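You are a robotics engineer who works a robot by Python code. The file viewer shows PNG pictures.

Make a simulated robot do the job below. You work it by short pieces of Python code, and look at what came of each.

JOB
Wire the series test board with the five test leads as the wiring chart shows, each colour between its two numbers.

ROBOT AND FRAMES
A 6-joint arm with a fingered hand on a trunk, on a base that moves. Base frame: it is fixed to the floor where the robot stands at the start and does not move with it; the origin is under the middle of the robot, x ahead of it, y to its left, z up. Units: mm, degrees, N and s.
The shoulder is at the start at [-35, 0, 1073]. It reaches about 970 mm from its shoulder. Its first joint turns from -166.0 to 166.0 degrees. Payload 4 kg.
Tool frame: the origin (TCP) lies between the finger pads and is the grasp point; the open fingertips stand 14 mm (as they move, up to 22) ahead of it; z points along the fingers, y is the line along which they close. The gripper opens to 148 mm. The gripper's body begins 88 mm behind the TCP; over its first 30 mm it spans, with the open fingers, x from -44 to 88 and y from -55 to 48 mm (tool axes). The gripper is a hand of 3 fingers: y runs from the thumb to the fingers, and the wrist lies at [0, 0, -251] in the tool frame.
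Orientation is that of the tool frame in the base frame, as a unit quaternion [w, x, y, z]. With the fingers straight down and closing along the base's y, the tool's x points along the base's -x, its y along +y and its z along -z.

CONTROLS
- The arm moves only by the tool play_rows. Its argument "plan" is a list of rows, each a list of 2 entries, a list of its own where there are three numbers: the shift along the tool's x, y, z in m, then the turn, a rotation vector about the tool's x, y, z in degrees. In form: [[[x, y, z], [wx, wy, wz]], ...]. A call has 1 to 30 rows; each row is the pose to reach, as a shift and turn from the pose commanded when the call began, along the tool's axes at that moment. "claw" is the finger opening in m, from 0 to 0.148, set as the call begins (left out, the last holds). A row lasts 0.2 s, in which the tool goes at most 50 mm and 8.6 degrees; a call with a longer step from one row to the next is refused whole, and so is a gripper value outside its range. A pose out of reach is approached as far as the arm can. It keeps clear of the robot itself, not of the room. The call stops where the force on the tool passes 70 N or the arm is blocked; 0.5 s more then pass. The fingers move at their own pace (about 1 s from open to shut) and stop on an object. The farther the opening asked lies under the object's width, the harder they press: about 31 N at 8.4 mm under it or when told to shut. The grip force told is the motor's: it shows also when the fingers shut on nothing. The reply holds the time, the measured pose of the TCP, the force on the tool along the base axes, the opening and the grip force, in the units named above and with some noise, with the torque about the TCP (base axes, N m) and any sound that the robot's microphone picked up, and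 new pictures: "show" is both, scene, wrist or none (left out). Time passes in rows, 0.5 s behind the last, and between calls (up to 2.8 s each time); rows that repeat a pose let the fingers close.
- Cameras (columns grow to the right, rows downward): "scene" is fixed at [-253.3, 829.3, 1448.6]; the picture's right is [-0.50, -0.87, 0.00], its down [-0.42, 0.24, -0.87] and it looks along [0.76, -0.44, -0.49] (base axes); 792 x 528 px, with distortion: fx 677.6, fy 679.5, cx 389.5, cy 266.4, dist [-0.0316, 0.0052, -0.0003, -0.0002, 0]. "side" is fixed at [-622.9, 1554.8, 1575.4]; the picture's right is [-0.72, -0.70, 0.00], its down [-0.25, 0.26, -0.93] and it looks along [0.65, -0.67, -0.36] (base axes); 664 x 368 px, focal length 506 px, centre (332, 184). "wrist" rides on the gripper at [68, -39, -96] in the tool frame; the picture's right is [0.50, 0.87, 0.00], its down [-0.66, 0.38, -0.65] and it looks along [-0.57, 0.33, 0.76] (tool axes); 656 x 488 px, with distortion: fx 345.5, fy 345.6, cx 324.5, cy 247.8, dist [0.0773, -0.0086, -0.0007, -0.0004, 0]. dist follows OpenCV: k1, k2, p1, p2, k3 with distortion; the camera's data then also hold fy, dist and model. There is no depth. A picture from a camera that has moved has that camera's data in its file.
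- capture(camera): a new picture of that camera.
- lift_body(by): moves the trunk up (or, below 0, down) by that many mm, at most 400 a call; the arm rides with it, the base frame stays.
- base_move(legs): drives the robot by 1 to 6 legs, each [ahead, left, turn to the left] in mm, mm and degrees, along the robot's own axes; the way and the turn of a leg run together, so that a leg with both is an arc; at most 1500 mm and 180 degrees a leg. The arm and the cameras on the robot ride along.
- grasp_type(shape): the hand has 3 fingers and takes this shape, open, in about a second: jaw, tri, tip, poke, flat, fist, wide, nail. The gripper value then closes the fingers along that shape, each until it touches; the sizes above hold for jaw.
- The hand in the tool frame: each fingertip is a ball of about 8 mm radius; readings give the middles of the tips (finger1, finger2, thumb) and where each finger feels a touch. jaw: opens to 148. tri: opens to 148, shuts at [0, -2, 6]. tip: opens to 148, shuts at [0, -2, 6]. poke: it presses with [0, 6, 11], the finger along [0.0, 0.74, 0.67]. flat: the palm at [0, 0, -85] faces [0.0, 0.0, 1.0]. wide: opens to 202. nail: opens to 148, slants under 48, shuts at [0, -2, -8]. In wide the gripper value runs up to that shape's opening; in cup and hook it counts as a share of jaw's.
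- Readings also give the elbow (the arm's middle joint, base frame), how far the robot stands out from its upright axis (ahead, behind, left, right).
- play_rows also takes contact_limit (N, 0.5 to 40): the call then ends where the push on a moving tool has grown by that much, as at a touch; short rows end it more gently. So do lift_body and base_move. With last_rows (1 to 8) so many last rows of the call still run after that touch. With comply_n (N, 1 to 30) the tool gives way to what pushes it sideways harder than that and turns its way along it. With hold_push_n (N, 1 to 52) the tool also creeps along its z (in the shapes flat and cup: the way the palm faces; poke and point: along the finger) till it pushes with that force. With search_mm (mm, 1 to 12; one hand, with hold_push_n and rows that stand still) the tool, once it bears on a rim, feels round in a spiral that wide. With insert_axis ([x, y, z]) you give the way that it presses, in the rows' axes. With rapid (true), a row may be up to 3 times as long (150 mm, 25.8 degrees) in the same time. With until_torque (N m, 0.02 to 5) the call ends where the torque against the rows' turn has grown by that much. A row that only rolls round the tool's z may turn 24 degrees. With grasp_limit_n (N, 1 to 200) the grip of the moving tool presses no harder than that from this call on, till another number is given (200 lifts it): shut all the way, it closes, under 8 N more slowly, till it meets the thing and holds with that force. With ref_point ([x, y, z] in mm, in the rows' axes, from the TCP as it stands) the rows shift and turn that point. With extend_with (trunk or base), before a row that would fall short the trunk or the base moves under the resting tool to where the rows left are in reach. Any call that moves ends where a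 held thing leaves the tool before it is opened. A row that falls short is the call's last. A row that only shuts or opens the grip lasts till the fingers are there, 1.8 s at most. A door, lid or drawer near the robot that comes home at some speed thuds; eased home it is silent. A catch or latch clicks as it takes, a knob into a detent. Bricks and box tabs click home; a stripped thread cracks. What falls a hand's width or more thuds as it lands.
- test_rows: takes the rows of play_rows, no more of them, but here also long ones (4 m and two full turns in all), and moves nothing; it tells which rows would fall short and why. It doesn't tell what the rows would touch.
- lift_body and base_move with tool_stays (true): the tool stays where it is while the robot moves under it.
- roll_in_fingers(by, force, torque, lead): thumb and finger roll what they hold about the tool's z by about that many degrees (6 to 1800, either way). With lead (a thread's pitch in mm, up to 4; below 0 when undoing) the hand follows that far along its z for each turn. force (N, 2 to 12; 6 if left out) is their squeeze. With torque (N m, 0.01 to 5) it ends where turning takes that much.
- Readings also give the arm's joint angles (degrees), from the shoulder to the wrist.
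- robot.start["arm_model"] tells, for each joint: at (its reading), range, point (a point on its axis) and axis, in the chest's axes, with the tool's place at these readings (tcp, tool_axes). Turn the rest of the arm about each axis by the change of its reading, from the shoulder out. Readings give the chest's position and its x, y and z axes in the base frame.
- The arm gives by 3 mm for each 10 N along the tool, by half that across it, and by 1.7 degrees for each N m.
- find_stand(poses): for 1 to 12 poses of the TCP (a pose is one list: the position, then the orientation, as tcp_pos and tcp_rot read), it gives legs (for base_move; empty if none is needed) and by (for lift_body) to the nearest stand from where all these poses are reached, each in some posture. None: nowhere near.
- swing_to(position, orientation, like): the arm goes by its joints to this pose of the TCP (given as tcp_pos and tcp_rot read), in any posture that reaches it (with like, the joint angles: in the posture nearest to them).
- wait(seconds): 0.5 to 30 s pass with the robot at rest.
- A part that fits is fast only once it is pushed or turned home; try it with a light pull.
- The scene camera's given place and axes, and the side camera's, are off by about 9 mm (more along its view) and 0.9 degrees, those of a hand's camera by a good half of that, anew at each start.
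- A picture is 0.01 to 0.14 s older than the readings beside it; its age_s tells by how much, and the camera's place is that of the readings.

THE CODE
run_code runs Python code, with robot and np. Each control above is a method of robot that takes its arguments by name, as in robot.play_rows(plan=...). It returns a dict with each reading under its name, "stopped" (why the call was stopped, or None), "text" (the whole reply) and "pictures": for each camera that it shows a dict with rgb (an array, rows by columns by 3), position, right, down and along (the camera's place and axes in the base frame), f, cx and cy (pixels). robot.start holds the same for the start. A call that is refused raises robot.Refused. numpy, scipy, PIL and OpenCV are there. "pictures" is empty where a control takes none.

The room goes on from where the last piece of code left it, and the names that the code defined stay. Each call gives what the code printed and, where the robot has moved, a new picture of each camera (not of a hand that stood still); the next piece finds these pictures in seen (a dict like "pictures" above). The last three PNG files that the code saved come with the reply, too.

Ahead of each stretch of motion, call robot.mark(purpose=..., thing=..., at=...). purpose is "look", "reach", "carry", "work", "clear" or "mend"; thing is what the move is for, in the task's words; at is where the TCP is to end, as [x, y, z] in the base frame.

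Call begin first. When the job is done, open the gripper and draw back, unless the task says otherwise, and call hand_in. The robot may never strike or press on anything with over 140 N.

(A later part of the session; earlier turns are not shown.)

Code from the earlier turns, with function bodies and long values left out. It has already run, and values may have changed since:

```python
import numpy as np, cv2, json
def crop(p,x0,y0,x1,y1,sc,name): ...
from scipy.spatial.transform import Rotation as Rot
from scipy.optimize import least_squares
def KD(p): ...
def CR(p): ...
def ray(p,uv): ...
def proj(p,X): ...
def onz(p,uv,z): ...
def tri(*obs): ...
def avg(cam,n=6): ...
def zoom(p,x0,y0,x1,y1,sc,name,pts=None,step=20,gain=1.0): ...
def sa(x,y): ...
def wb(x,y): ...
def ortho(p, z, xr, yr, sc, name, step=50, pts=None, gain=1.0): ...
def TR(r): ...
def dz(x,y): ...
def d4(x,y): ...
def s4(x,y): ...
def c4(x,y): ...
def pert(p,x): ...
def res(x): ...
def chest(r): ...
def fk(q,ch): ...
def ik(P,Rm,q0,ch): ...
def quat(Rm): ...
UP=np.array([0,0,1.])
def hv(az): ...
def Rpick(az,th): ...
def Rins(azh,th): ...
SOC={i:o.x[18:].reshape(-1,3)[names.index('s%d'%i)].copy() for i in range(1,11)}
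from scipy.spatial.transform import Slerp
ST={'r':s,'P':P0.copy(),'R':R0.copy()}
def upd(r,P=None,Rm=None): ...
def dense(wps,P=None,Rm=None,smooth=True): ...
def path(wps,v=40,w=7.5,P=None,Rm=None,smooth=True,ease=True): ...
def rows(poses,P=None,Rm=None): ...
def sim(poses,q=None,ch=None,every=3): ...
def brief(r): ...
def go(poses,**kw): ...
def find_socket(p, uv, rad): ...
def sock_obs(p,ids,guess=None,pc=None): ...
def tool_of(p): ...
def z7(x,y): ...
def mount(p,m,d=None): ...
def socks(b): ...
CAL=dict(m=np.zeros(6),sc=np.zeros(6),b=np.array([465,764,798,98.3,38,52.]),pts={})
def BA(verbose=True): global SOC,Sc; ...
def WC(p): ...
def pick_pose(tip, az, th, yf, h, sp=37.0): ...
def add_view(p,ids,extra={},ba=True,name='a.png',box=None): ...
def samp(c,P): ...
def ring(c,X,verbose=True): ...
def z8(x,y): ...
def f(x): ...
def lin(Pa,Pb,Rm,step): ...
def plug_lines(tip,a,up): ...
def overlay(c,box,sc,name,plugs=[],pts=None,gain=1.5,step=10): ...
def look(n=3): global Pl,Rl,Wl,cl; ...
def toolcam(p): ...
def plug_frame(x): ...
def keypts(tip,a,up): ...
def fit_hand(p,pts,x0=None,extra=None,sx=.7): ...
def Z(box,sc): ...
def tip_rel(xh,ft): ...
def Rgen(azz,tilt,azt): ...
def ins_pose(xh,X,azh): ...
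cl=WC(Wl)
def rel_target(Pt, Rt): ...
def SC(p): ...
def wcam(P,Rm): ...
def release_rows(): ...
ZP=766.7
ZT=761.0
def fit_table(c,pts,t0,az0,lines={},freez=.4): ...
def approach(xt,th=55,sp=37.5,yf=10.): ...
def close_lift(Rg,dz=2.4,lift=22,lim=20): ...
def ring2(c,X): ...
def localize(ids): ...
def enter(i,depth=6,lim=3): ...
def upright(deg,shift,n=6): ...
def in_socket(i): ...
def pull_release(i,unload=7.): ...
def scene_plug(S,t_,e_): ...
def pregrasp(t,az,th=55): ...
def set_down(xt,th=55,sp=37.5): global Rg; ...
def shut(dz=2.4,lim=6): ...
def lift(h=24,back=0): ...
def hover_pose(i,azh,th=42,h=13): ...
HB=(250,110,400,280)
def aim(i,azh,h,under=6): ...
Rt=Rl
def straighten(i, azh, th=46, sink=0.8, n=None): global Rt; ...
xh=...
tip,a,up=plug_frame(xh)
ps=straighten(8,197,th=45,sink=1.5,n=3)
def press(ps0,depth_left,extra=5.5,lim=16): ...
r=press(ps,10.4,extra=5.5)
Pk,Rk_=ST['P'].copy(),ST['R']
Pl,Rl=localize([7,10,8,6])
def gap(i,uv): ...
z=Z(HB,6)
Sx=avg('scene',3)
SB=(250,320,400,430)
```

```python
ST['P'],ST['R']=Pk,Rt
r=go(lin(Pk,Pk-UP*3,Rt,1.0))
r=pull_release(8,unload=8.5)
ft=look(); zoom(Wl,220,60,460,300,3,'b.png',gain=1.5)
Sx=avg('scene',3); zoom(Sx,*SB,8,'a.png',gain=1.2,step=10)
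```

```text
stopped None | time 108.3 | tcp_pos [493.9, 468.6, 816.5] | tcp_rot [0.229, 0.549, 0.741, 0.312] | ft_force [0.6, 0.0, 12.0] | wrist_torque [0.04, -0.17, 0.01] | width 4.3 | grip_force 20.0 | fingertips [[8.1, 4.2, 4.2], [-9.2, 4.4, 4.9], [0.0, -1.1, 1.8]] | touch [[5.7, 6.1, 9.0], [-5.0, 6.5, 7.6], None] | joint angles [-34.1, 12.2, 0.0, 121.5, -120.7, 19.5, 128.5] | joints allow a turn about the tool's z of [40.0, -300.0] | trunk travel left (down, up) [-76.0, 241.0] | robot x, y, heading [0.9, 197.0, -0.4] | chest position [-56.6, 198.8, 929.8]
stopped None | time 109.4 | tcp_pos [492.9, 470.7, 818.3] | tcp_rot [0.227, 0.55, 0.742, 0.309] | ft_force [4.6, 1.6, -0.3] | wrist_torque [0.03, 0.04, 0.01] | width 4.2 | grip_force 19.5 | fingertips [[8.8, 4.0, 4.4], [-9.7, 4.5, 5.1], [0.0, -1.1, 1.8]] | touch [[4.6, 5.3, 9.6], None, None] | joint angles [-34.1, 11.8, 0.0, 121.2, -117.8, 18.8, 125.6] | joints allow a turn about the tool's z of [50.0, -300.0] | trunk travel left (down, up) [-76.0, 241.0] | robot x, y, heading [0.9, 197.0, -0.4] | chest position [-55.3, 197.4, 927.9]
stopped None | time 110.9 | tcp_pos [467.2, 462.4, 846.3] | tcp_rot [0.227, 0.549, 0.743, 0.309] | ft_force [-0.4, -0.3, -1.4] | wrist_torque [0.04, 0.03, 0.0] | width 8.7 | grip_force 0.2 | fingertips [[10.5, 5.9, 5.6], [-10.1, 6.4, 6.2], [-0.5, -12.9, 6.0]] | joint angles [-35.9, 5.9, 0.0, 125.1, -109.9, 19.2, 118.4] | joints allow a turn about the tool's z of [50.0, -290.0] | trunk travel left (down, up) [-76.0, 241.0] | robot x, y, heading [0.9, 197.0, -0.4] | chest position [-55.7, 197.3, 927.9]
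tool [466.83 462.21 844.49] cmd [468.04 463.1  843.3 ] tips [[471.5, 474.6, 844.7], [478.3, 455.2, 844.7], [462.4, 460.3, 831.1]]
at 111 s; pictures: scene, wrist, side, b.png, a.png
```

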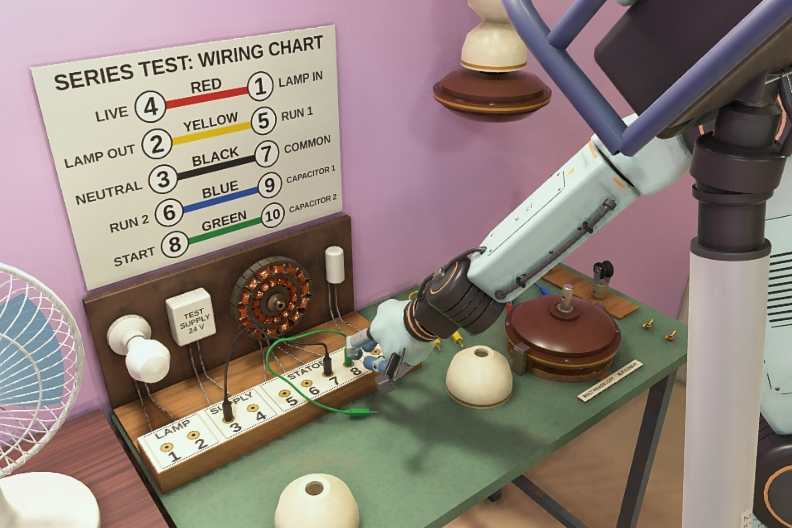

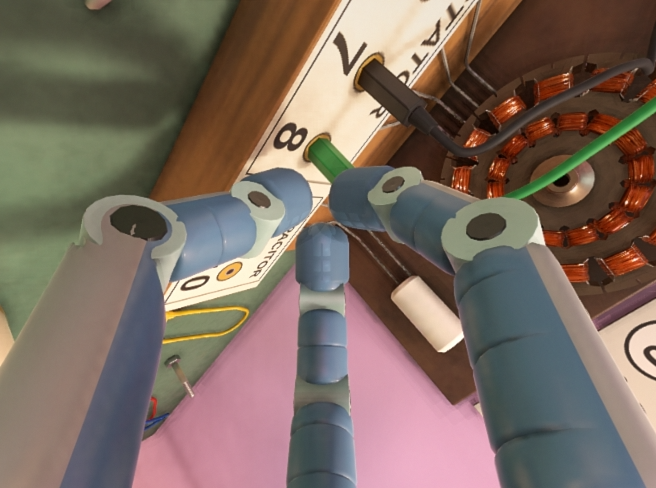

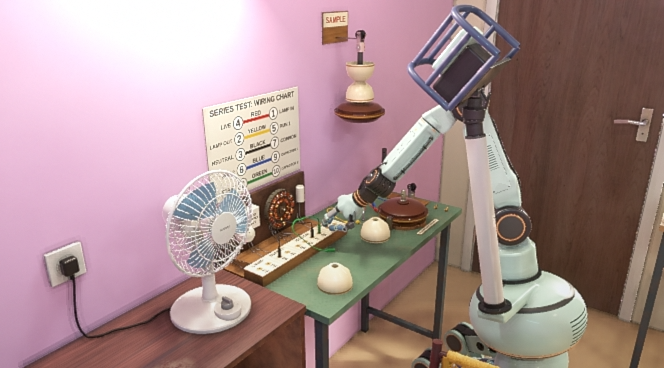

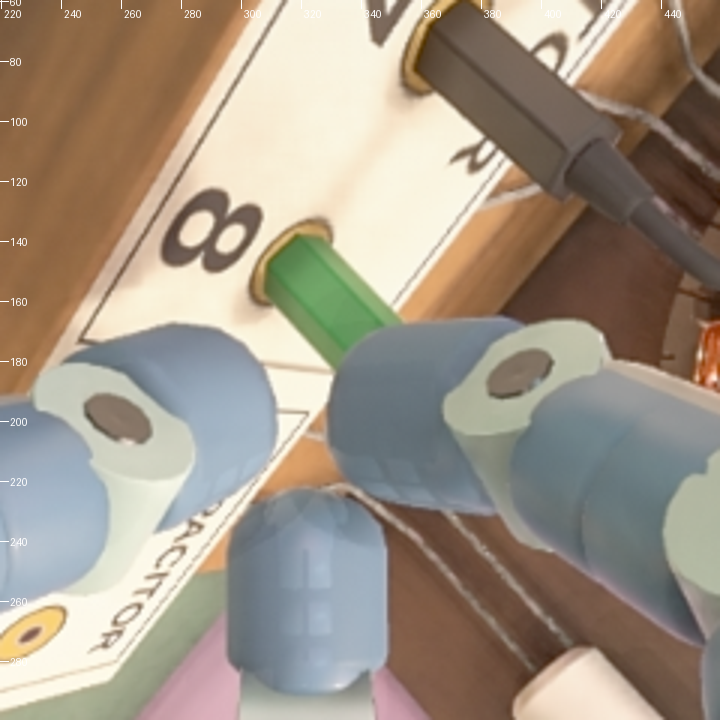

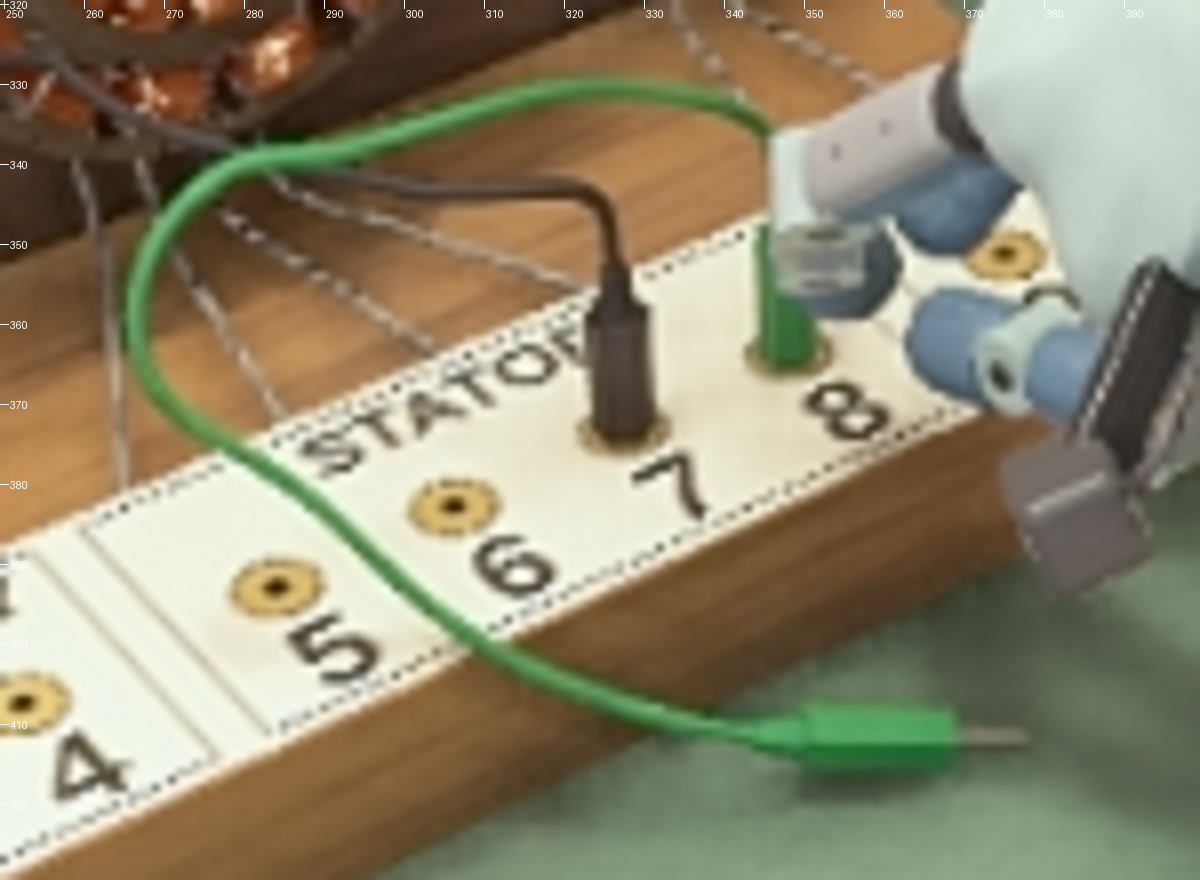

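```python
Dx=avg('side',6); zoom(Dx,290,215,360,270,16,'a.png',gain=1.2,step=10)
z=Z(SB,8); uT,uF,uB,uE=z(1028,737),z(955,740),z(803,738),z(745,735)
print([onz(SC(Sx),q,ZP) for q in(uT,uF,uB,uE)])
print(tri((SC(Sx),z(1020,737)),(cl,(93,3))))
def hand_spheres(w=16):
    r=w/2+8; S=[]
    for k,an in enumerate((30,150,-90)):
        d=hv(an); J=[(r,6,8.5),(r*.75+17,-15,10),(r*.4+42,-43,10.5),(38,-85,11)]
        for a_,b_ in zip(J[:-1],J[1:]):
            for f in np.linspace(0,1,5)[:-1]:
                q=np.array(a_)*(1-f)+np.array(b_)*f; S.append((d*q[0]+UP*q[1],q[2],('f1','f2','th')[k]))
    for zz,rr in((-103,33),(-120,28)):
        for an in range(0,360,30): S.append((hv(an)*rr+UP*zz,16,'palm'))
    for zz,rr in((-150,37),(-175,37),(-200,48)): S.append((UP*zz,rr,'neck'))
    S.append((UP*-251,62,'wrist'))
    S+= [(np.array([66,-37,-97.]),20,'cam'),(np.array([50,-29,-105.]),10,'cam'),(np.array([62,-36,-118.]),10,'cam')]
    return S
U=hv(98.34); N=hv(8.34); B0=SOC[1].copy()
def bcoord(X): d=np.array(X)-B0; return np.array([d@N,d@U,d[2]])
print('plate corners',bcoord(CAL['pts']['platecorner']),bcoord(CAL['pts']['platec2']),'tablecorner',bcoord(CAL['pts']['tablecorner']))
def sd_box(q,lo,hi):
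    d=np.maximum(np.array(lo)-q,q-np.array(hi)); return np.linalg.norm(np.maximum(d,0))+min(d.max(),0)
def sd_cyl(X,c,r,z0,z1):
    d=np.array([np.hypot(*(X[:2]-np.array(c)))-r,max(z0-X[2],X[2]-z1)]); return np.linalg.norm(np.maximum(d,0))+min(d.max(),0)
def sd_dome(X,c):
    d=X-np.r_[c,761]; rr=np.hypot(d[0],d[1]); return min(sd_cyl(X,c,54,700,785),sd_cyl(X,c,47,700,805),sd_cyl(X,c,35,700,818),sd_cyl(X,c,20,700,828))
FILLED={3,7,8}
def scene_sd(X):
    q=bcoord(X); D={'plate':sd_box(q,(-38,-410,-60),(41,26,0)),'back':sd_box(q,(145,-415,-60),(200,30,160)),'wall':163-q[0],
     'stator':sd_box(q,(100,-290,15),(160,-155,150)),'supply':sd_box(q,(118,-140,50),(160,-75,135)),'lamp':sd_box(q,(45,-52,50),(160,15,125)),'cap':sd_box(q,(120,-380,70),(160,-345,140)),
     'dome1':sd_dome(X,(400.7,300)),'dome2':sd_dome(X,(278,631)),
     'motor':min(sd_cyl(X,(412,124),102,700,822),sd_cyl(X,(412,124),80,700,842),sd_cyl(X,(412,124),22,700,850),sd_cyl(X,(412,124),10,700,887)),
     'bolt1':sd_cyl(X,(617,196),7,700,808),'bolt2':sd_cyl(X,(522,224.5),7,700,808),'rod':sd_cyl(X,(630,-31),14,700,969),'shackle':sd_cyl(X,(505,-50),20,700,835),
     'fan':min(sd_cyl(X,(612,150),102,1133,1170),sd_cyl(X,(612,150),80,1115,1190),sd_cyl(X,(612,150),56,1115,1345),sd_cyl(X,(612,150),22,1115,1450))}
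    for i in FILLED: D['plug%d'%i]=min(sd_cyl(X,SOC[i][:2],6.4,790,829),sd_cyl(X,SOC[i][:2],3.7,790,845))
    return D
def clear(P,Rm,w=16,top=4,table=True):
    best={}
    for c_,rad,nm in hand_spheres(w):
        X=P+Rm@c_
        for k,v in scene_sd(X).items():
            if k not in best or v-rad<best[k][0]: best[k]=(round(float(v-rad),1),nm)
    return sorted([(v[0],k,v[1]) for k,v in best.items()])[:top]
t,az=scene_plug(Sx,uT,uE); print(bcoord(t))
for th in(55,45,35,25,15):
    P_,R_=pick_pose(t,az,th,8,8,sp=37); print(th,clear(P_,R_),ik(P_,R_,[-45,35,0,90,-30,90,20],chest(ST['r']))[0].round())
```

```text
[array([419.52, 469.13, 766.7 ]), array([425.48, 481.31, 766.7 ]), array([439.89, 505.63, 766.7 ]), array([445.95, 514.65, 766.7 ])]
(array([427.28, 466.1 , 759.37]), [0.5, 0.5])
plate corners [ -37.65 -411.17   -0.95] [  40.26 -410.64   -0.51] tablecorner [ 159.59 -866.59  -36.59]
tip [419.52 469.13 766.7 ] end [445.95 514.65 766.7 ] az -120.1 len 52.6
[ -86.3  -288.4   -34.38]
55 [(-31.5, 'plate', 'f2'), (-15.8, 'lamp', 'wrist'), (-8.9, 'supply', 'wrist'), (-3.8, 'plug7', 'f2')] [-42.  74.   0.  12. -31. 133. -27.]
45 [(-25.6, 'plate', 'f2'), (-10.2, 'plug7', 'f2'), (1.5, 'stator', 'wrist'), (12.5, 'supply', 'wrist')] [-41.  63.   0.  29. -24. 121. -21.]
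35 [(-22.3, 'plate', 'f2'), (-11.4, 'plug7', 'f2'), (20.7, 'stator', 'wrist'), (23.6, 'plug8', 'f2')] [-40.  51.   0.  50. -19. 103. -17.]
25 [(-20.2, 'plate', 'f2'), (-8.6, 'plug7', 'f2'), (20.1, 'plug8', 'f2'), (51.9, 'stator', 'wrist')] [-39.  42.   0.  64. -16.  88. -16.]
15 [(-17.5, 'plate', 'f2'), (-2.5, 'plug7', 'f2'), (16.2, 'plug8', 'f2'), (81.9, 'stator', 'wrist')] [-38.  34.   0.  76. -14.  74. -16.]
at 111 s; pictures: a.png
```

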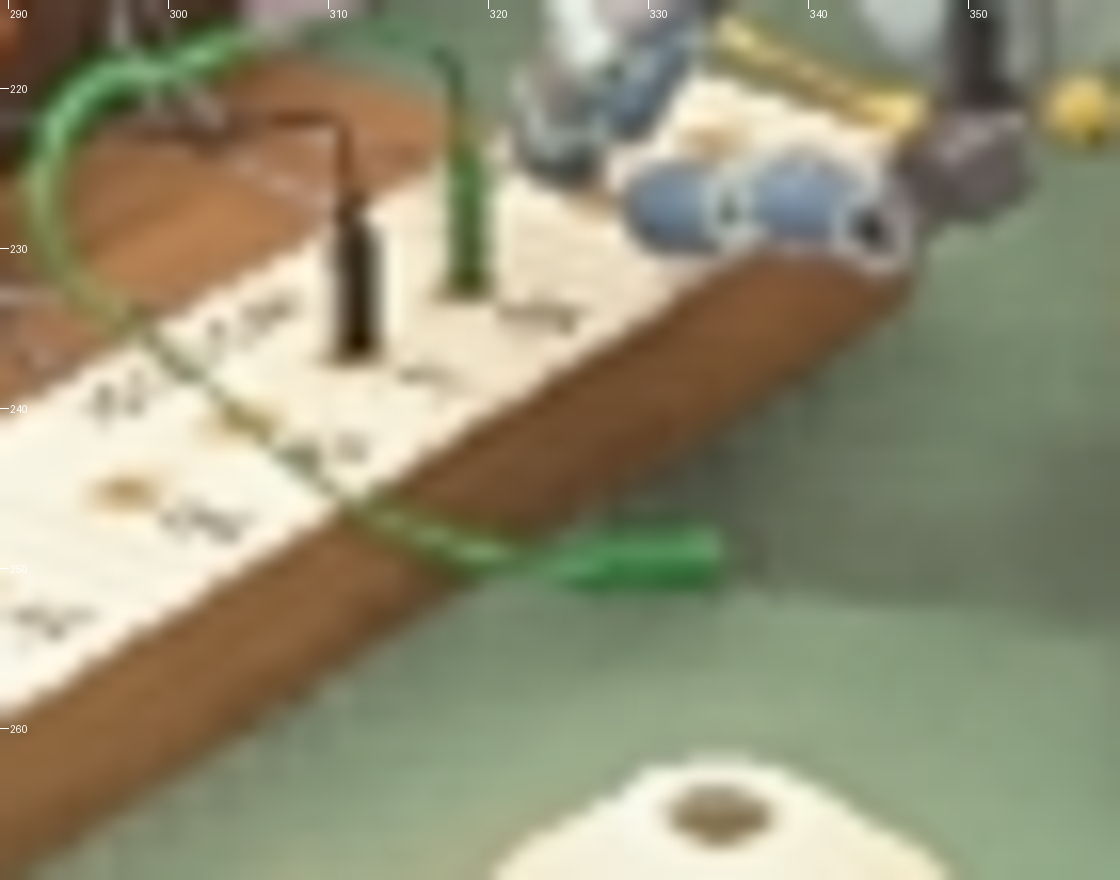

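```python
cS=SC(Sx); cD=pert(Dx,np.array([2.06,1.46,-1.84,0.01,-0.46,0.06]))
zd=Z((290,215),16)
print('side check',proj(cD,[SOC[5],SOC[6]]),zd(125,492),zd(240,420))
def f(x):
    a=hv(x[3])*np.cos(np.radians(x[4]))-UP*np.sin(np.radians(x[4])); T=x[:3]; r=[]
    for s_,uv in((0,uT),(16.4,uF),(43.55,uB),(53.8,uE)): r+=list((proj(cS,T-a*s_)-uv)/.5)
    r+=list((proj(cl,T-a*1.8)-(95,2))/3)
    r.append(((T-a*16.4)[2]-ZP)/.7)
    return r
o_=least_squares(f,[425,467,764,-115,10]); print(o_.x,o_.fun.round(1)); xg=o_.x
a=hv(xg[3])*np.cos(np.radians(xg[4]))-UP*np.sin(np.radians(xg[4])); print(proj(cD,[xg[:3]-a*s_ for s_ in(0,16.4,43.5,53.8)]),zd(722,555),zd(560,565))
C=xg[:3]-a*35; print('pinch',C,bcoord(C))
out=[]
for dz_ in(-25,-15,0):
  for th in(0,10,20,30):
    for ro in(0,10,20):
        Rm=Rot.from_rotvec(np.radians(ro)*hv(xg[3]+dz_)).as_matrix()@Rpick(xg[3]+dz_,th)
        P=C+UP*1.5-Rm@np.array([0,7.5,6]); low=min((P+Rm@c_)[2]-rad for c_,rad,_ in hand_spheres())-ZT
        out.append((clear(P,Rm,top=1)[0],dz_,th,ro,round(low,1)))
for o in sorted(out,reverse=True)[:14]: print(o)
```

```text
side check [[297.29 244.98]
 [304.61 240.6 ]] [297.31 245.25] [304.5  240.75]
[ 423.87  466.15  763.13 -106.11   10.42] [ 0.8 -1.1 -2.2 -1.5  0.3 -0.4  1.2  0.5 -0.6 -1.4 -0.9]
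[[337.49 248.99]
 [333.32 249.36]
 [326.34 249.97]
 [323.65 250.21]] [334.62 249.19] [324.5  249.81]
pinch [433.42 499.23 769.46] [ -67.45 -259.73  -31.61]
((2.2, 'plate', 'f2'), -25, 0, 20, np.float64(-3.3))
((1.3, 'plate', 'f2'), -15, 0, 20, np.float64(-3.3))
((1.0, 'plate', 'f2'), 0, 0, 20, np.float64(-3.3))
((-2.3, 'plate', 'f2'), 0, 10, 20, np.float64(-3.4))
((-2.3, 'plate', 'f2'), -25, 10, 20, np.float64(-3.4))
((-2.7, 'plate', 'f2'), -15, 10, 20, np.float64(-3.4))
((-3.0, 'plate', 'f2'), -25, 0, 10, np.float64(-0.9))
((-4.6, 'plate', 'f2'), -15, 0, 10, np.float64(-0.9))
((-5.6, 'plate', 'f2'), 0, 0, 10, np.float64(-0.9))
((-5.9, 'plate', 'f2'), 0, 20, 20, np.float64(-3.4))
((-6.9, 'plate', 'f2'), -25, 0, 0, np.float64(1.5))
((-7.0, 'plate', 'f2'), -25, 20, 20, np.float64(-3.4))
((-7.1, 'plate', 'f2'), -15, 20, 20, np.float64(-3.4))
((-7.2, 'plate', 'f2'), -25, 10, 10, np.float64(-1.0))
at 111 s; pictures: none, as the robot has not moved
```

```python
def side_pose(tipX,az,pitch,lean,s=30,y0=-5,w=24):
    a=hv(az); Rm=Rpick(az-90,0)
    Rm=Rot.from_rotvec(np.radians(pitch)*hv(az+90)).as_matrix()@Rot.from_rotvec(np.radians(lean)*a).as_matrix()@Rm
    return Rm
Cb=xg[:3]-a*29; print(Cb,bcoord(Cb))
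for dz_ in(0,10,20):
  for pitch in(0,8):
    for lean in(0,6,12,18):
        Rm=side_pose(Cb,xg[3]+dz_,pitch,lean); P=Cb-Rm@np.array([0,-5,6.])
        tp=np.array([P+Rm@np.r_[hv(an)[:2]*20,6] for an in(30,150,-90)]); P=P+UP*(ZT+7.6-tp[:,2].min()); tp[:,2]+=ZT+7.6-tp[:,2].min()
        print(dz_,pitch,lean,clear(P,Rm,w=24,top=1),(tp[:,2]-ZT).round(1),Rm[:,2])
```

```text
[431.79 493.56 768.38] [ -69.89 -265.1   -32.7 ]
0 0 0 [(-12.5, 'plate', 'f1')] [7.6 7.6 7.6] [ 0.  0. -1.]
0 0 6 [(-9.7, 'plate', 'f1')] [10.7 10.7  7.6] [ 0.1  -0.03 -0.99]
0 0 12 [(-5.7, 'plate', 'f1')] [13.8 13.8  7.6] [ 0.2  -0.06 -0.98]
0 0 18 [(-1.9, 'plate', 'f1')] [16.9 16.9  7.6] [ 0.3  -0.09 -0.95]
0 8 0 [(-8.1, 'plate', 'f1')] [12.4  7.6 10. ] [ 0.04  0.13 -0.99]
0 8 6 [(-6.0, 'plate', 'f1')] [13.1  8.3  7.6] [ 0.14  0.1  -0.98]
0 8 12 [(-2.8, 'plate', 'f1')] [16.2 11.4  7.6] [ 0.24  0.07 -0.97]
0 8 18 [(0.0, 'plate', 'f1')] [19.2 14.4  7.6] [ 0.33  0.04 -0.94]
10 0 0 [(-8.6, 'plate', 'f1')] [7.6 7.6 7.6] [ 0.  0. -1.]
10 0 6 [(-5.7, 'plate', 'f1')] [10.7 10.7  7.6] [ 0.1  -0.01 -0.99]
10 0 12 [(-2.0, 'plate', 'f1')] [13.8 13.8  7.6] [ 0.21 -0.02 -0.98]
10 0 18 [(1.9, 'plate', 'f1')] [16.9 16.9  7.6] [ 0.31 -0.03 -0.95]
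10 8 0 [(-6.9, 'plate', 'f1')] [12.4  7.6 10. ] [ 0.01  0.14 -0.99]
10 8 6 [(-3.6, 'plate', 'f1')] [13.1  8.3  7.6] [ 0.12  0.13 -0.98]
10 8 12 [(0.2, 'plate', 'f1')] [16.2 11.4  7.6] [ 0.22  0.11 -0.97]
10 8 18 [(3.1, 'plate', 'f1')] [19.2 14.4  7.6] [ 0.32  0.1  -0.94]
20 0 0 [(-5.8, 'plate', 'f1')] [7.6 7.6 7.6] [ 0.  0. -1.]
20 0 6 [(-0.8, 'plate', 'f1')] [10.7 10.7  7.6] [ 0.1   0.01 -0.99]
20 0 12 [(2.8, 'plate', 'f1')] [13.8 13.8  7.6] [ 0.21  0.01 -0.98]
20 0 18 [(6.3, 'plate', 'f1')] [16.9 16.9  7.6] [ 0.31  0.02 -0.95]
20 8 0 [(-3.2, 'plate', 'f1')] [12.4  7.6 10. ] [-0.01  0.14 -0.99]
20 8 6 [(0.1, 'plate', 'f1')] [13.1  8.3  7.6] [ 0.09  0.15 -0.98]
20 8 12 [(3.9, 'plate', 'f1')] [16.2 11.4  7.6] [ 0.2   0.15 -0.97]
20 8 18 [(6.7, 'plate', 'f1')] [19.2 14.4  7.6] [ 0.3   0.15 -0.94]
at 111 s; pictures: none, as the robot has not moved
```

```python
from PIL import Image
S=avg('scene',6)
Image.fromarray(S['rgb'].astype(np.uint8)).resize((1584,1056),Image.LANCZOS).save('s_full.png')
look()
Image.fromarray(Wl['rgb'].astype(np.uint8)).resize((1312,976),Image.LANCZOS).save('w_full.png')
```

```text
tool [466.83 462.21 844.49] cmd [468.04 463.1  843.3 ] tips [[471.5, 474.6, 844.7], [478.3, 455.2, 844.7], [462.4, 460.3, 831.1]]
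at 111 s; pictures: s_full.png, w_full.png
```

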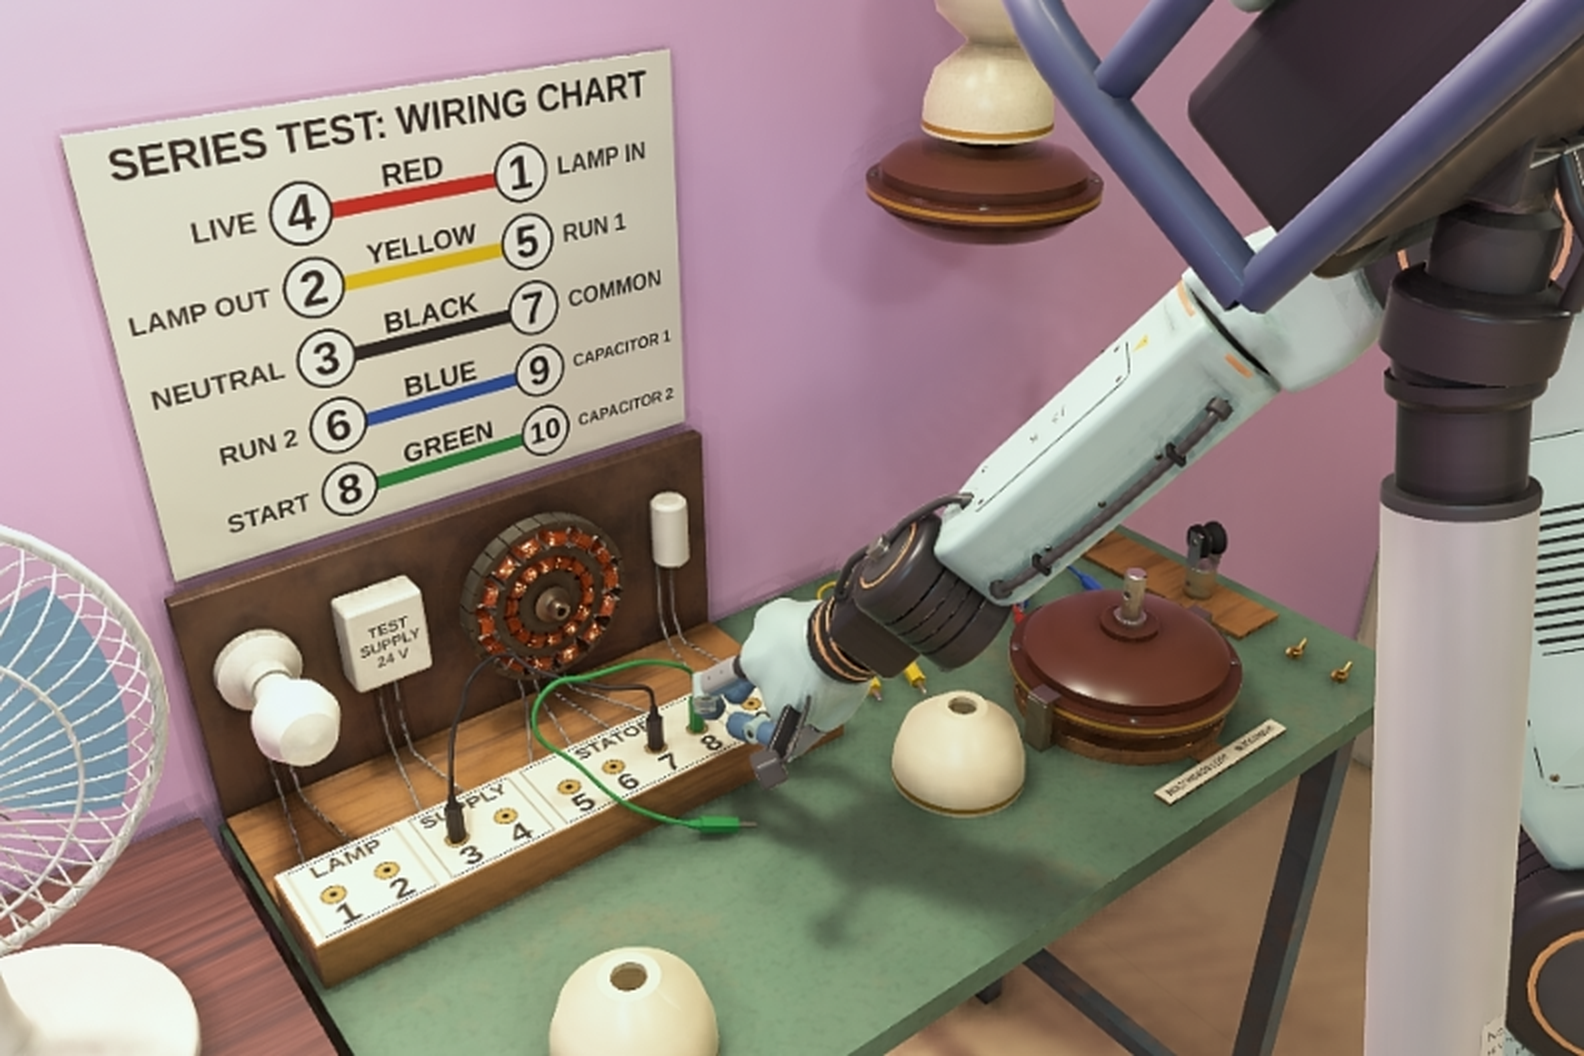

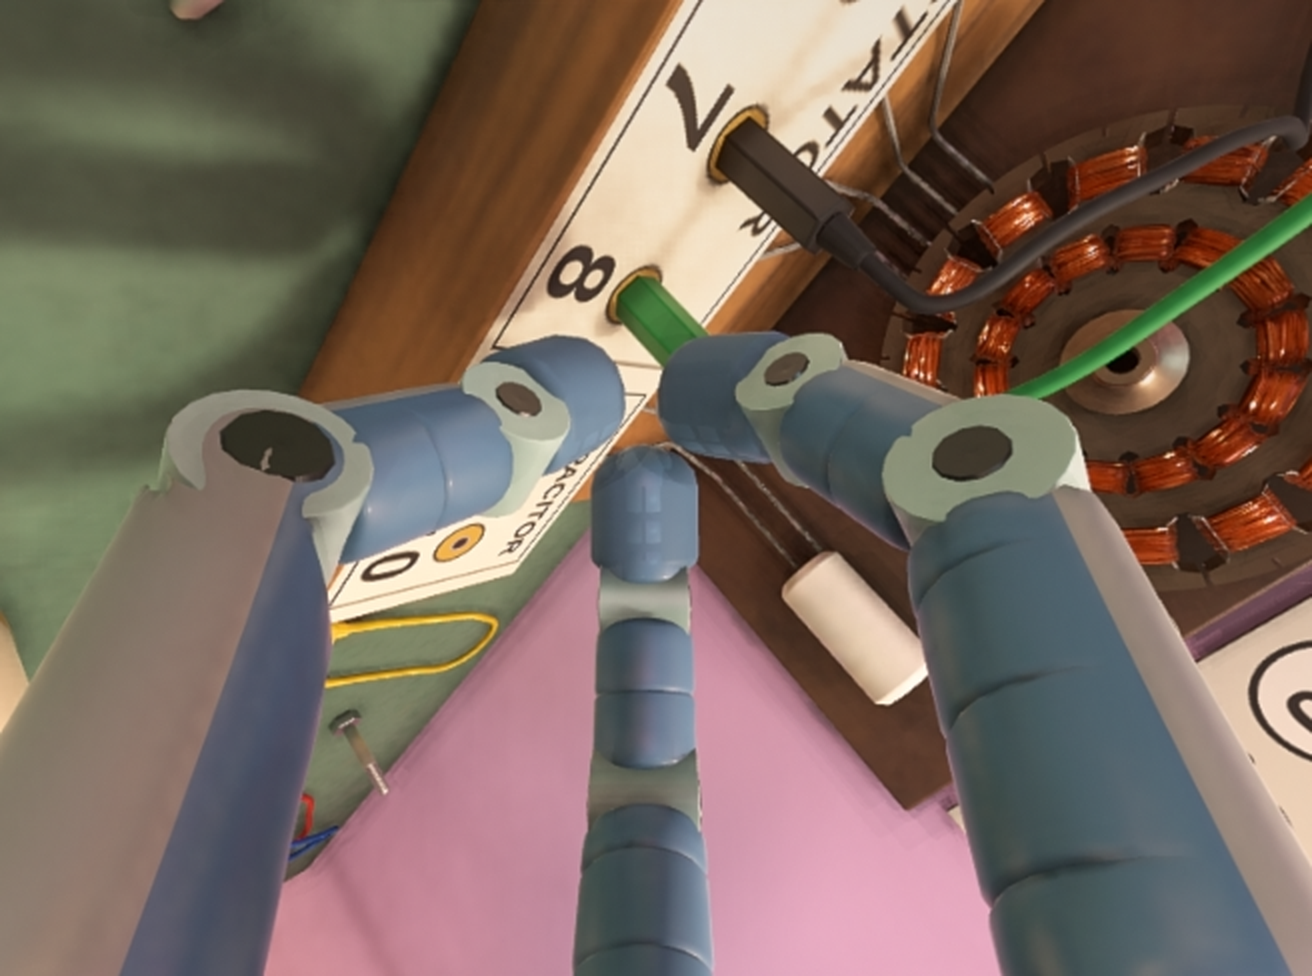

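```python
print(xg,Cb)
for C in [(375,470),(365,455),(355,450),(345,460)]:
    for az in (-90,-105,-120,-135,-150):
        t=np.r_[C,ZP]+hv(az)*30
        Pg_,Rg_=pick_pose(t,az,55,8,8,sp=37.5)
        print(C,az,clear(Pg_,Rg_,w=16,top=3))
zoom(S,250,310,420,440,8,'s_z.png',step=10)
```

```text
[ 423.87  466.15  763.13 -106.11   10.42] [431.79 493.56 768.38]
(375, 470) -90 [(31.3, 'plate', 'f2'), (31.8, 'dome2', 'palm'), (62.5, 'plug3', 'wrist')]
(375, 470) -105 [(16.7, 'plate', 'f2'), (26.4, 'plug3', 'wrist'), (33.5, 'lamp', 'wrist')]
(375, 470) -120 [(1.6, 'plate', 'palm'), (11.9, 'lamp', 'wrist'), (18.3, 'plug3', 'wrist')]
(375, 470) -135 [(-5.8, 'plate', 'palm'), (-3.7, 'stator', 'wrist'), (11.3, 'plug7', 'palm')]
(375, 470) -150 [(-30.9, 'stator', 'wrist'), (-7.8, 'plug7', 'palm'), (-6.0, 'plate', 'palm')]
(365, 455) -90 [(34.5, 'dome2', 'palm'), (43.3, 'plate', 'f2'), (70.5, 'plug3', 'wrist')]
(365, 455) -105 [(27.9, 'plate', 'palm'), (32.7, 'plug3', 'wrist'), (49.7, 'lamp', 'wrist')]
(365, 455) -120 [(10.9, 'plate', 'palm'), (22.9, 'plug3', 'wrist'), (29.8, 'lamp', 'wrist')]
(365, 455) -135 [(-0.9, 'plate', 'palm'), (8.3, 'stator', 'wrist'), (15.7, 'plug7', 'palm')]
(365, 455) -150 [(-18.8, 'stator', 'wrist'), (-9.4, 'plug7', 'neck'), (-6.0, 'plate', 'palm')]
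(355, 450) -90 [(30.7, 'dome2', 'palm'), (54.0, 'plate', 'f2'), (79.1, 'plug3', 'wrist')]
(355, 450) -105 [(37.1, 'plate', 'palm'), (39.4, 'plug3', 'wrist'), (47.0, 'dome2', 'palm')]
(355, 450) -120 [(20.5, 'plate', 'palm'), (25.9, 'plug3', 'wrist'), (39.1, 'lamp', 'wrist')]
(355, 450) -135 [(5.9, 'plate', 'palm'), (19.0, 'stator', 'wrist'), (22.8, 'plug7', 'neck')]
(355, 450) -150 [(-8.2, 'stator', 'wrist'), (-2.7, 'plug7', 'neck'), (-1.2, 'plate', 'palm')]
(345, 460) -90 [(18.7, 'dome2', 'palm'), (62.4, 'plate', 'f2'), (86.9, 'plug3', 'wrist')]
(345, 460) -105 [(33.7, 'dome2', 'palm'), (44.4, 'plug3', 'wrist'), (44.8, 'plate', 'palm')]
(345, 460) -120 [(24.0, 'plug3', 'wrist'), (27.9, 'plate', 'palm'), (36.8, 'lamp', 'wrist')]
(345, 460) -135 [(13.0, 'plate', 'palm'), (27.4, 'stator', 'wrist'), (35.9, 'plug7', 'neck')]
(345, 460) -150 [(0.3, 'stator', 'wrist'), (4.7, 'plate', 'palm'), (7.4, 'plug7', 'neck')]
at 111 s; pictures: s_z.png
```

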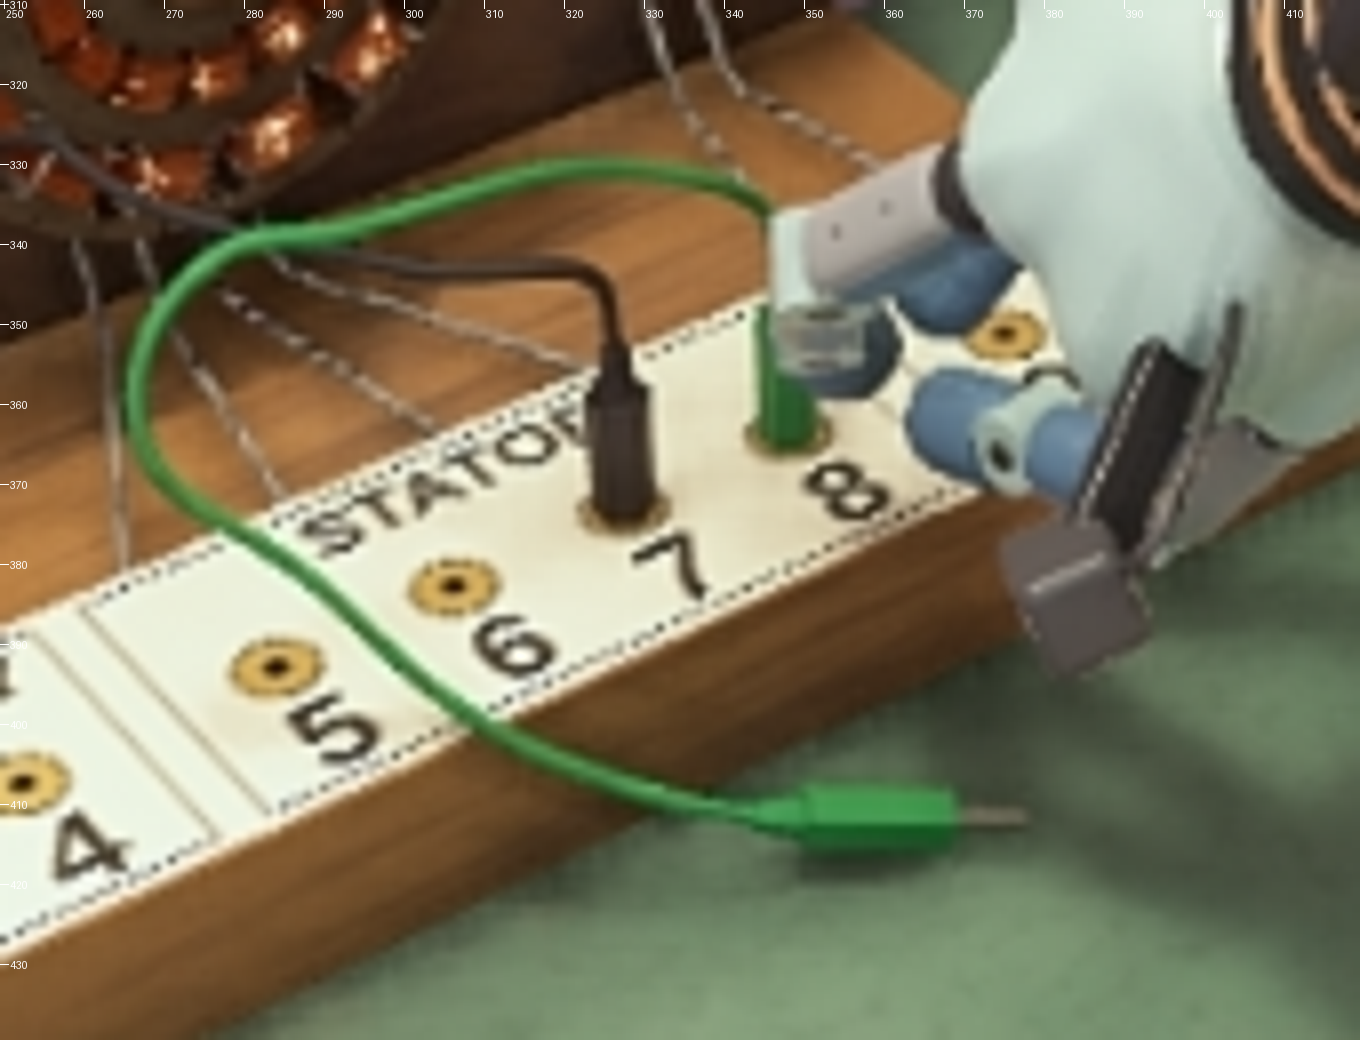

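```python
def plug_axis(x):
    a=hv(x[3])*np.cos(np.radians(x[4]))-UP*np.sin(np.radians(x[4])); return np.array(x[:3]),a
def plug_sd(X,x):
    t,a=plug_axis(x); s=-(X-t)@a; rr=np.linalg.norm(X-t+a*s); o=[]
    for s0,s1,rad in((0,16.4,2),(16.4,43.55,6.0),(43.55,53.8,3.5),(53.8,70,2)):
        o.append(np.hypot(max(rr-rad,0),max(s0-s,s-s1,0)))
    return min(o)
def tips(w): r=w/2+8; return [hv(an)*r+UP*6 for an in(30,150,-90)]
def side_grip(x,dz,pitch,lean,y0,w,s=30):
    t,a=plug_axis(x); C=t-a*s; Rm=side_pose(C,x[3]+dz,pitch,lean); P=C-Rm@np.array([0,y0,6.])
    zs=[(P+Rm@q)[2] for q in tips(w)]; P=P+UP*(ZT+7.8-min(zs)); return P,Rm
for w in(26,32):
  for dz in(5,12,20):
    for lean in(8,12,16):
      for y0 in(-3,-5):
        P,Rm=side_grip(xg,dz,6,lean,y0,w)
        ds=[min(plug_sd(P+Rm@q+UP*h,xg)-8 for h in(0,3,6,9,12)) for q in tips(w)]
        print(w,dz,lean,y0,clear(P,Rm,w=w,top=1),np.round(ds,1),np.round([(P+Rm@q)[2]-ZT for q in tips(20)],1))
```

```text
26 5 8 -3 [(-3.3, 'plate', 'f1')] [0.6 2.3 3.8] [13.6 10.3  8.2]
26 5 8 -5 [(-4.7, 'plate', 'f1')] [2.3 4.1 1.8] [13.6 10.3  8.2]
26 5 12 -3 [(-0.8, 'plate', 'f1')] [1.2 3.  3.6] [15.6 12.4  8.4]
26 5 12 -5 [(-2.6, 'plate', 'f1')] [2.8 4.7 1.6] [15.6 12.4  8.4]
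26 5 16 -3 [(0.9, 'plate', 'f1')] [2.  3.8 3.3] [17.7 14.4  8.6]
26 5 16 -5 [(-0.9, 'plate', 'f1')] [3.5 5.4 1.4] [17.7 14.4  8.6]
26 12 8 -3 [(-0.9, 'plate', 'f1')] [-1.8  3.7  3.5] [13.6 10.3  8.2]
26 12 8 -5 [(-2.6, 'plate', 'f1')] [0.1 5.6 1.6] [13.6 10.3  8.2]
26 12 12 -3 [(1.7, 'plate', 'f1')] [-1.1  4.4  3.3] [15.6 12.4  8.4]
26 12 12 -5 [(-0.2, 'plate', 'f1')] [0.6 6.1 1.4] [15.6 12.4  8.4]
26 12 16 -3 [(3.5, 'plate', 'f1')] [-0.1  5.1  3.1] [17.7 14.4  8.6]
26 12 16 -5 [(1.6, 'plate', 'f1')] [1.4 6.8 1.2] [17.7 14.4  8.6]
26 20 8 -3 [(2.4, 'plate', 'f1')] [-4.6  5.5  2.9] [13.6 10.3  8.2]
26 20 8 -5 [(0.6, 'plate', 'f1')] [-2.8  7.2  1. ] [13.6 10.3  8.2]
26 20 12 -3 [(5.0, 'plate', 'f1')] [-3.6  6.   2.7] [15.6 12.4  8.4]
26 20 12 -5 [(3.0, 'plate', 'f1')] [-2.1  7.7  0.9] [15.6 12.4  8.4]
26 20 16 -3 [(6.7, 'plate', 'f1')] [-2.3  6.7  2.5] [17.7 14.4  8.6]
26 20 16 -5 [(4.8, 'plate', 'f1')] [-1.1  8.3  0.7] [17.7 14.4  8.6]
32 5 8 -3 [(-4.1, 'plate', 'f1')] [1.9 4.9 6.7] [14.  10.7  8.6]
32 5 8 -5 [(-6.0, 'plate', 'f1')] [3.9 6.5 4.8] [14.  10.7  8.6]
32 5 12 -3 [(-2.5, 'plate', 'f1')] [2.6 5.6 6.5] [16.3 13.   9. ]
32 5 12 -5 [(-4.3, 'plate', 'f1')] [4.4 7.2 4.6] [16.3 13.   9. ]
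32 5 16 -3 [(-0.5, 'plate', 'f1')] [3.5 6.5 6.2] [18.5 15.2  9.4]
32 5 16 -5 [(-2.2, 'plate', 'f1')] [5.2 8.  4.2] [18.5 15.2  9.4]
32 12 8 -3 [(-1.7, 'plate', 'f1')] [-0.8  6.1  6.4] [14.  10.7  8.6]
32 12 8 -5 [(-3.4, 'plate', 'f1')] [1.1 7.9 4.5] [14.  10.7  8.6]
32 12 12 -3 [(0.2, 'plate', 'f1')] [0.1 6.8 6.2] [16.3 13.   9. ]
32 12 12 -5 [(-1.7, 'plate', 'f1')] [1.8 8.5 4.3] [16.3 13.   9. ]
32 12 16 -3 [(2.2, 'plate', 'f1')] [1.2 7.7 5.9] [18.5 15.2  9.4]
32 12 16 -5 [(0.4, 'plate', 'f1')] [2.8 9.2 4. ] [18.5 15.2  9.4]
32 20 8 -3 [(1.6, 'plate', 'f1')] [-3.7  7.8  5.7] [14.  10.7  8.6]
32 20 8 -5 [(-0.1, 'plate', 'f1')] [-1.9  9.6  3.8] [14.  10.7  8.6]
32 20 12 -3 [(3.7, 'plate', 'f1')] [-2.6  8.5  5.5] [16.3 13.   9. ]
32 20 12 -5 [(1.8, 'plate', 'f1')] [-1.  10.2  3.7] [16.3 13.   9. ]
32 20 16 -3 [(5.7, 'plate', 'f1')] [-1.   9.3  5.2] [18.5 15.2  9.4]
32 20 16 -5 [(3.8, 'plate', 'f1')] [ 0.3 10.9  3.4] [18.5 15.2  9.4]
at 111 s; pictures: none, as the robot has not moved
```

```python
Ps,Rs=side_grip(xg,12,4,12,-4,28)
Pp=Ps-Rs[:,2]*22
print(Ps,Pp,clear(Ps,Rs,w=28),clear(Pp,Rs,w=28))
Pm=np.array([432,478,825.]); 
Rmid=Slerp([0,1],Rot.from_matrix(np.array([ST['R'],Rs])))(0.62).as_matrix()
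ps=path([(Pm,Rmid),(Pp,Rs)],v=22,w=7)
for p_,r_ in ps: print(p_.round(),clear(p_,r_,w=28,top=2))
o=sim(ps)
print(robot.test_rows(plan=rows(ps))['text'][:300])
```

```text
[434.68 493.84 779.22] [430.02 492.67 800.68] [(0.1, 'plate', 'f1'), (33.3, 'plug7', 'f1'), (44.2, 'plug8', 'f2'), (84.3, 'dome2', 'cam')] [(8.5, 'plate', 'f1'), (37.8, 'plug7', 'f1'), (49.0, 'plug8', 'f2'), (96.6, 'dome2', 'cam')]
[465. 464. 842.] [(17.6, 'plate', 'th'), (22.7, 'plug8', 'f2')]
[458. 467. 838.] [(21.2, 'plate', 'th'), (25.8, 'plug8', 'f2')]
[448. 471. 833.] [(24.5, 'plate', 'f2'), (31.3, 'plug8', 'f2')]
[439. 475. 829.] [(22.0, 'plate', 'f2'), (38.4, 'plug7', 'f1')]
[432. 480. 822.] [(20.3, 'plate', 'f1'), (42.8, 'plug7', 'f1')]
[431. 486. 812.] [(12.8, 'plate', 'f1'), (41.0, 'plug7', 'f1')]
[430. 490. 804.] [(9.7, 'plate', 'f1'), (38.8, 'plug7', 'f1')]
[430. 493. 801.] [(8.5, 'plate', 'f1'), (37.8, 'plug7', 'f1')]
0 [465. 464. 842.] [ -37.    6.  124. -101.   19.  111.] dq9 el [ 118.  244. 1265.] wr [ 300.  416. 1024.] 
3 [439. 475. 829.] [-39.   8. 116. -48.  26.  71.] dq15 el [ 125.  254. 1261.] wr [ 321.  447. 1048.] 
6 [430. 490. 804.] [-38.  15. 105. -22.  38.  56.] dq6 el [ 156.  280. 1239.] wr [ 369.  476. 1047.] 
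7 [430. 493. 801.] [-38.  16. 103. -20.  40.  55.] dq2 el [ 161.  284. 1236.] wr [ 377.  479. 1045.] 
every row is in reach
fingertips at the last pose, as now bent (base frame): [[438.0, 501.0, 798.0], [436.0, 481.0, 797.0], [418.0, 493.0, 794.0]]
at 111 s; pictures: scene, wrist, side
```

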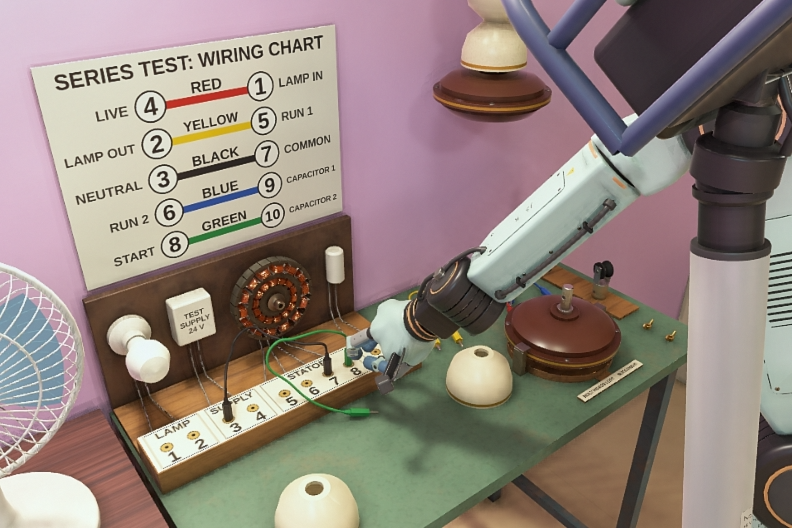

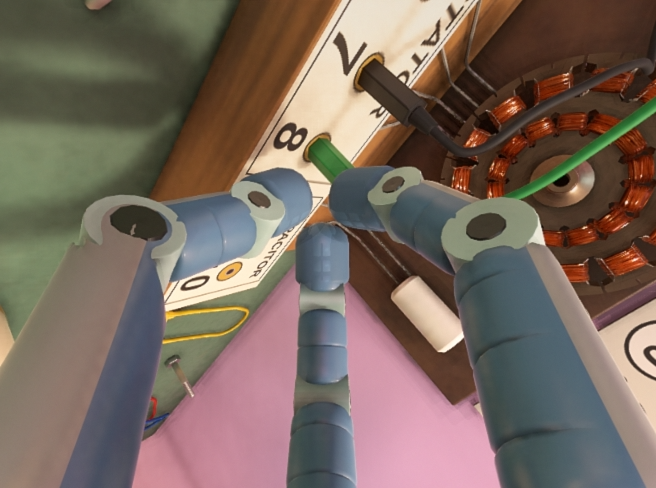

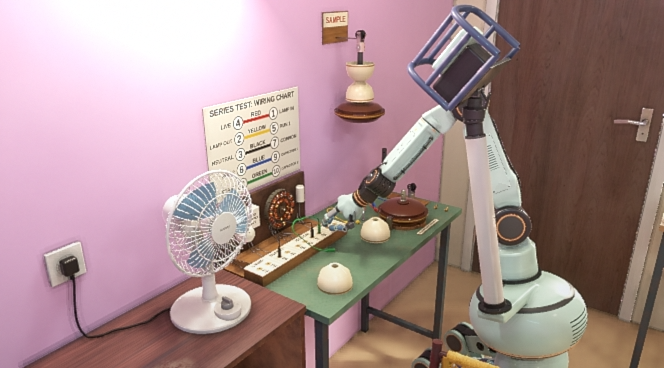

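```python
robot.mark(purpose='reach',thing='free plug of the green test lead',at=Ps.tolist())
ps=path([(Pm,Rmid),(Pp,Rs)],v=22,w=5.5)
r=go(ps,claw=0.028)
look()
t_,a_=plug_axis(xg); up_=np.cross(np.cross(a_,UP),a_); up_/=np.linalg.norm(up_)
box=(200,60,460,300)
overlay(cl,box,5,'w.png',plugs=[(t_,a_,up_)])
```

```text
stopped None | time 113.1 | tcp_pos [429.6, 491.2, 803.1] | tcp_rot [0.054, 0.729, 0.676, 0.094] | ft_force [-0.1, 0.1, -0.1] | wrist_torque [0.0, 0.0, -0.03] | width 27.5 | grip_force 0.0 | fingertips [[18.4, 11.3, 6.6], [-18.8, 11.0, 6.1], [0.2, -22.6, 6.1]] | joint angles [-37.6, 16.0, 0.0, 103.2, -19.8, 40.3, 54.4] | joints allow a turn about the tool's z of [110.0, -220.0] | trunk travel left (down, up) [-76.0, 241.0] | robot x, y, heading [0.9, 197.0, -0.4] | chest position [-55.8, 197.2, 927.9]
tool [426.76 491.88 803.5 ] cmd [430.02 492.67 800.68] tips [[440.4, 509.6, 800.6], [437.5, 472.6, 798.5], [406.0, 494.2, 792.9]]
at 113 s; pictures: scene, wrist, side, w.png
```

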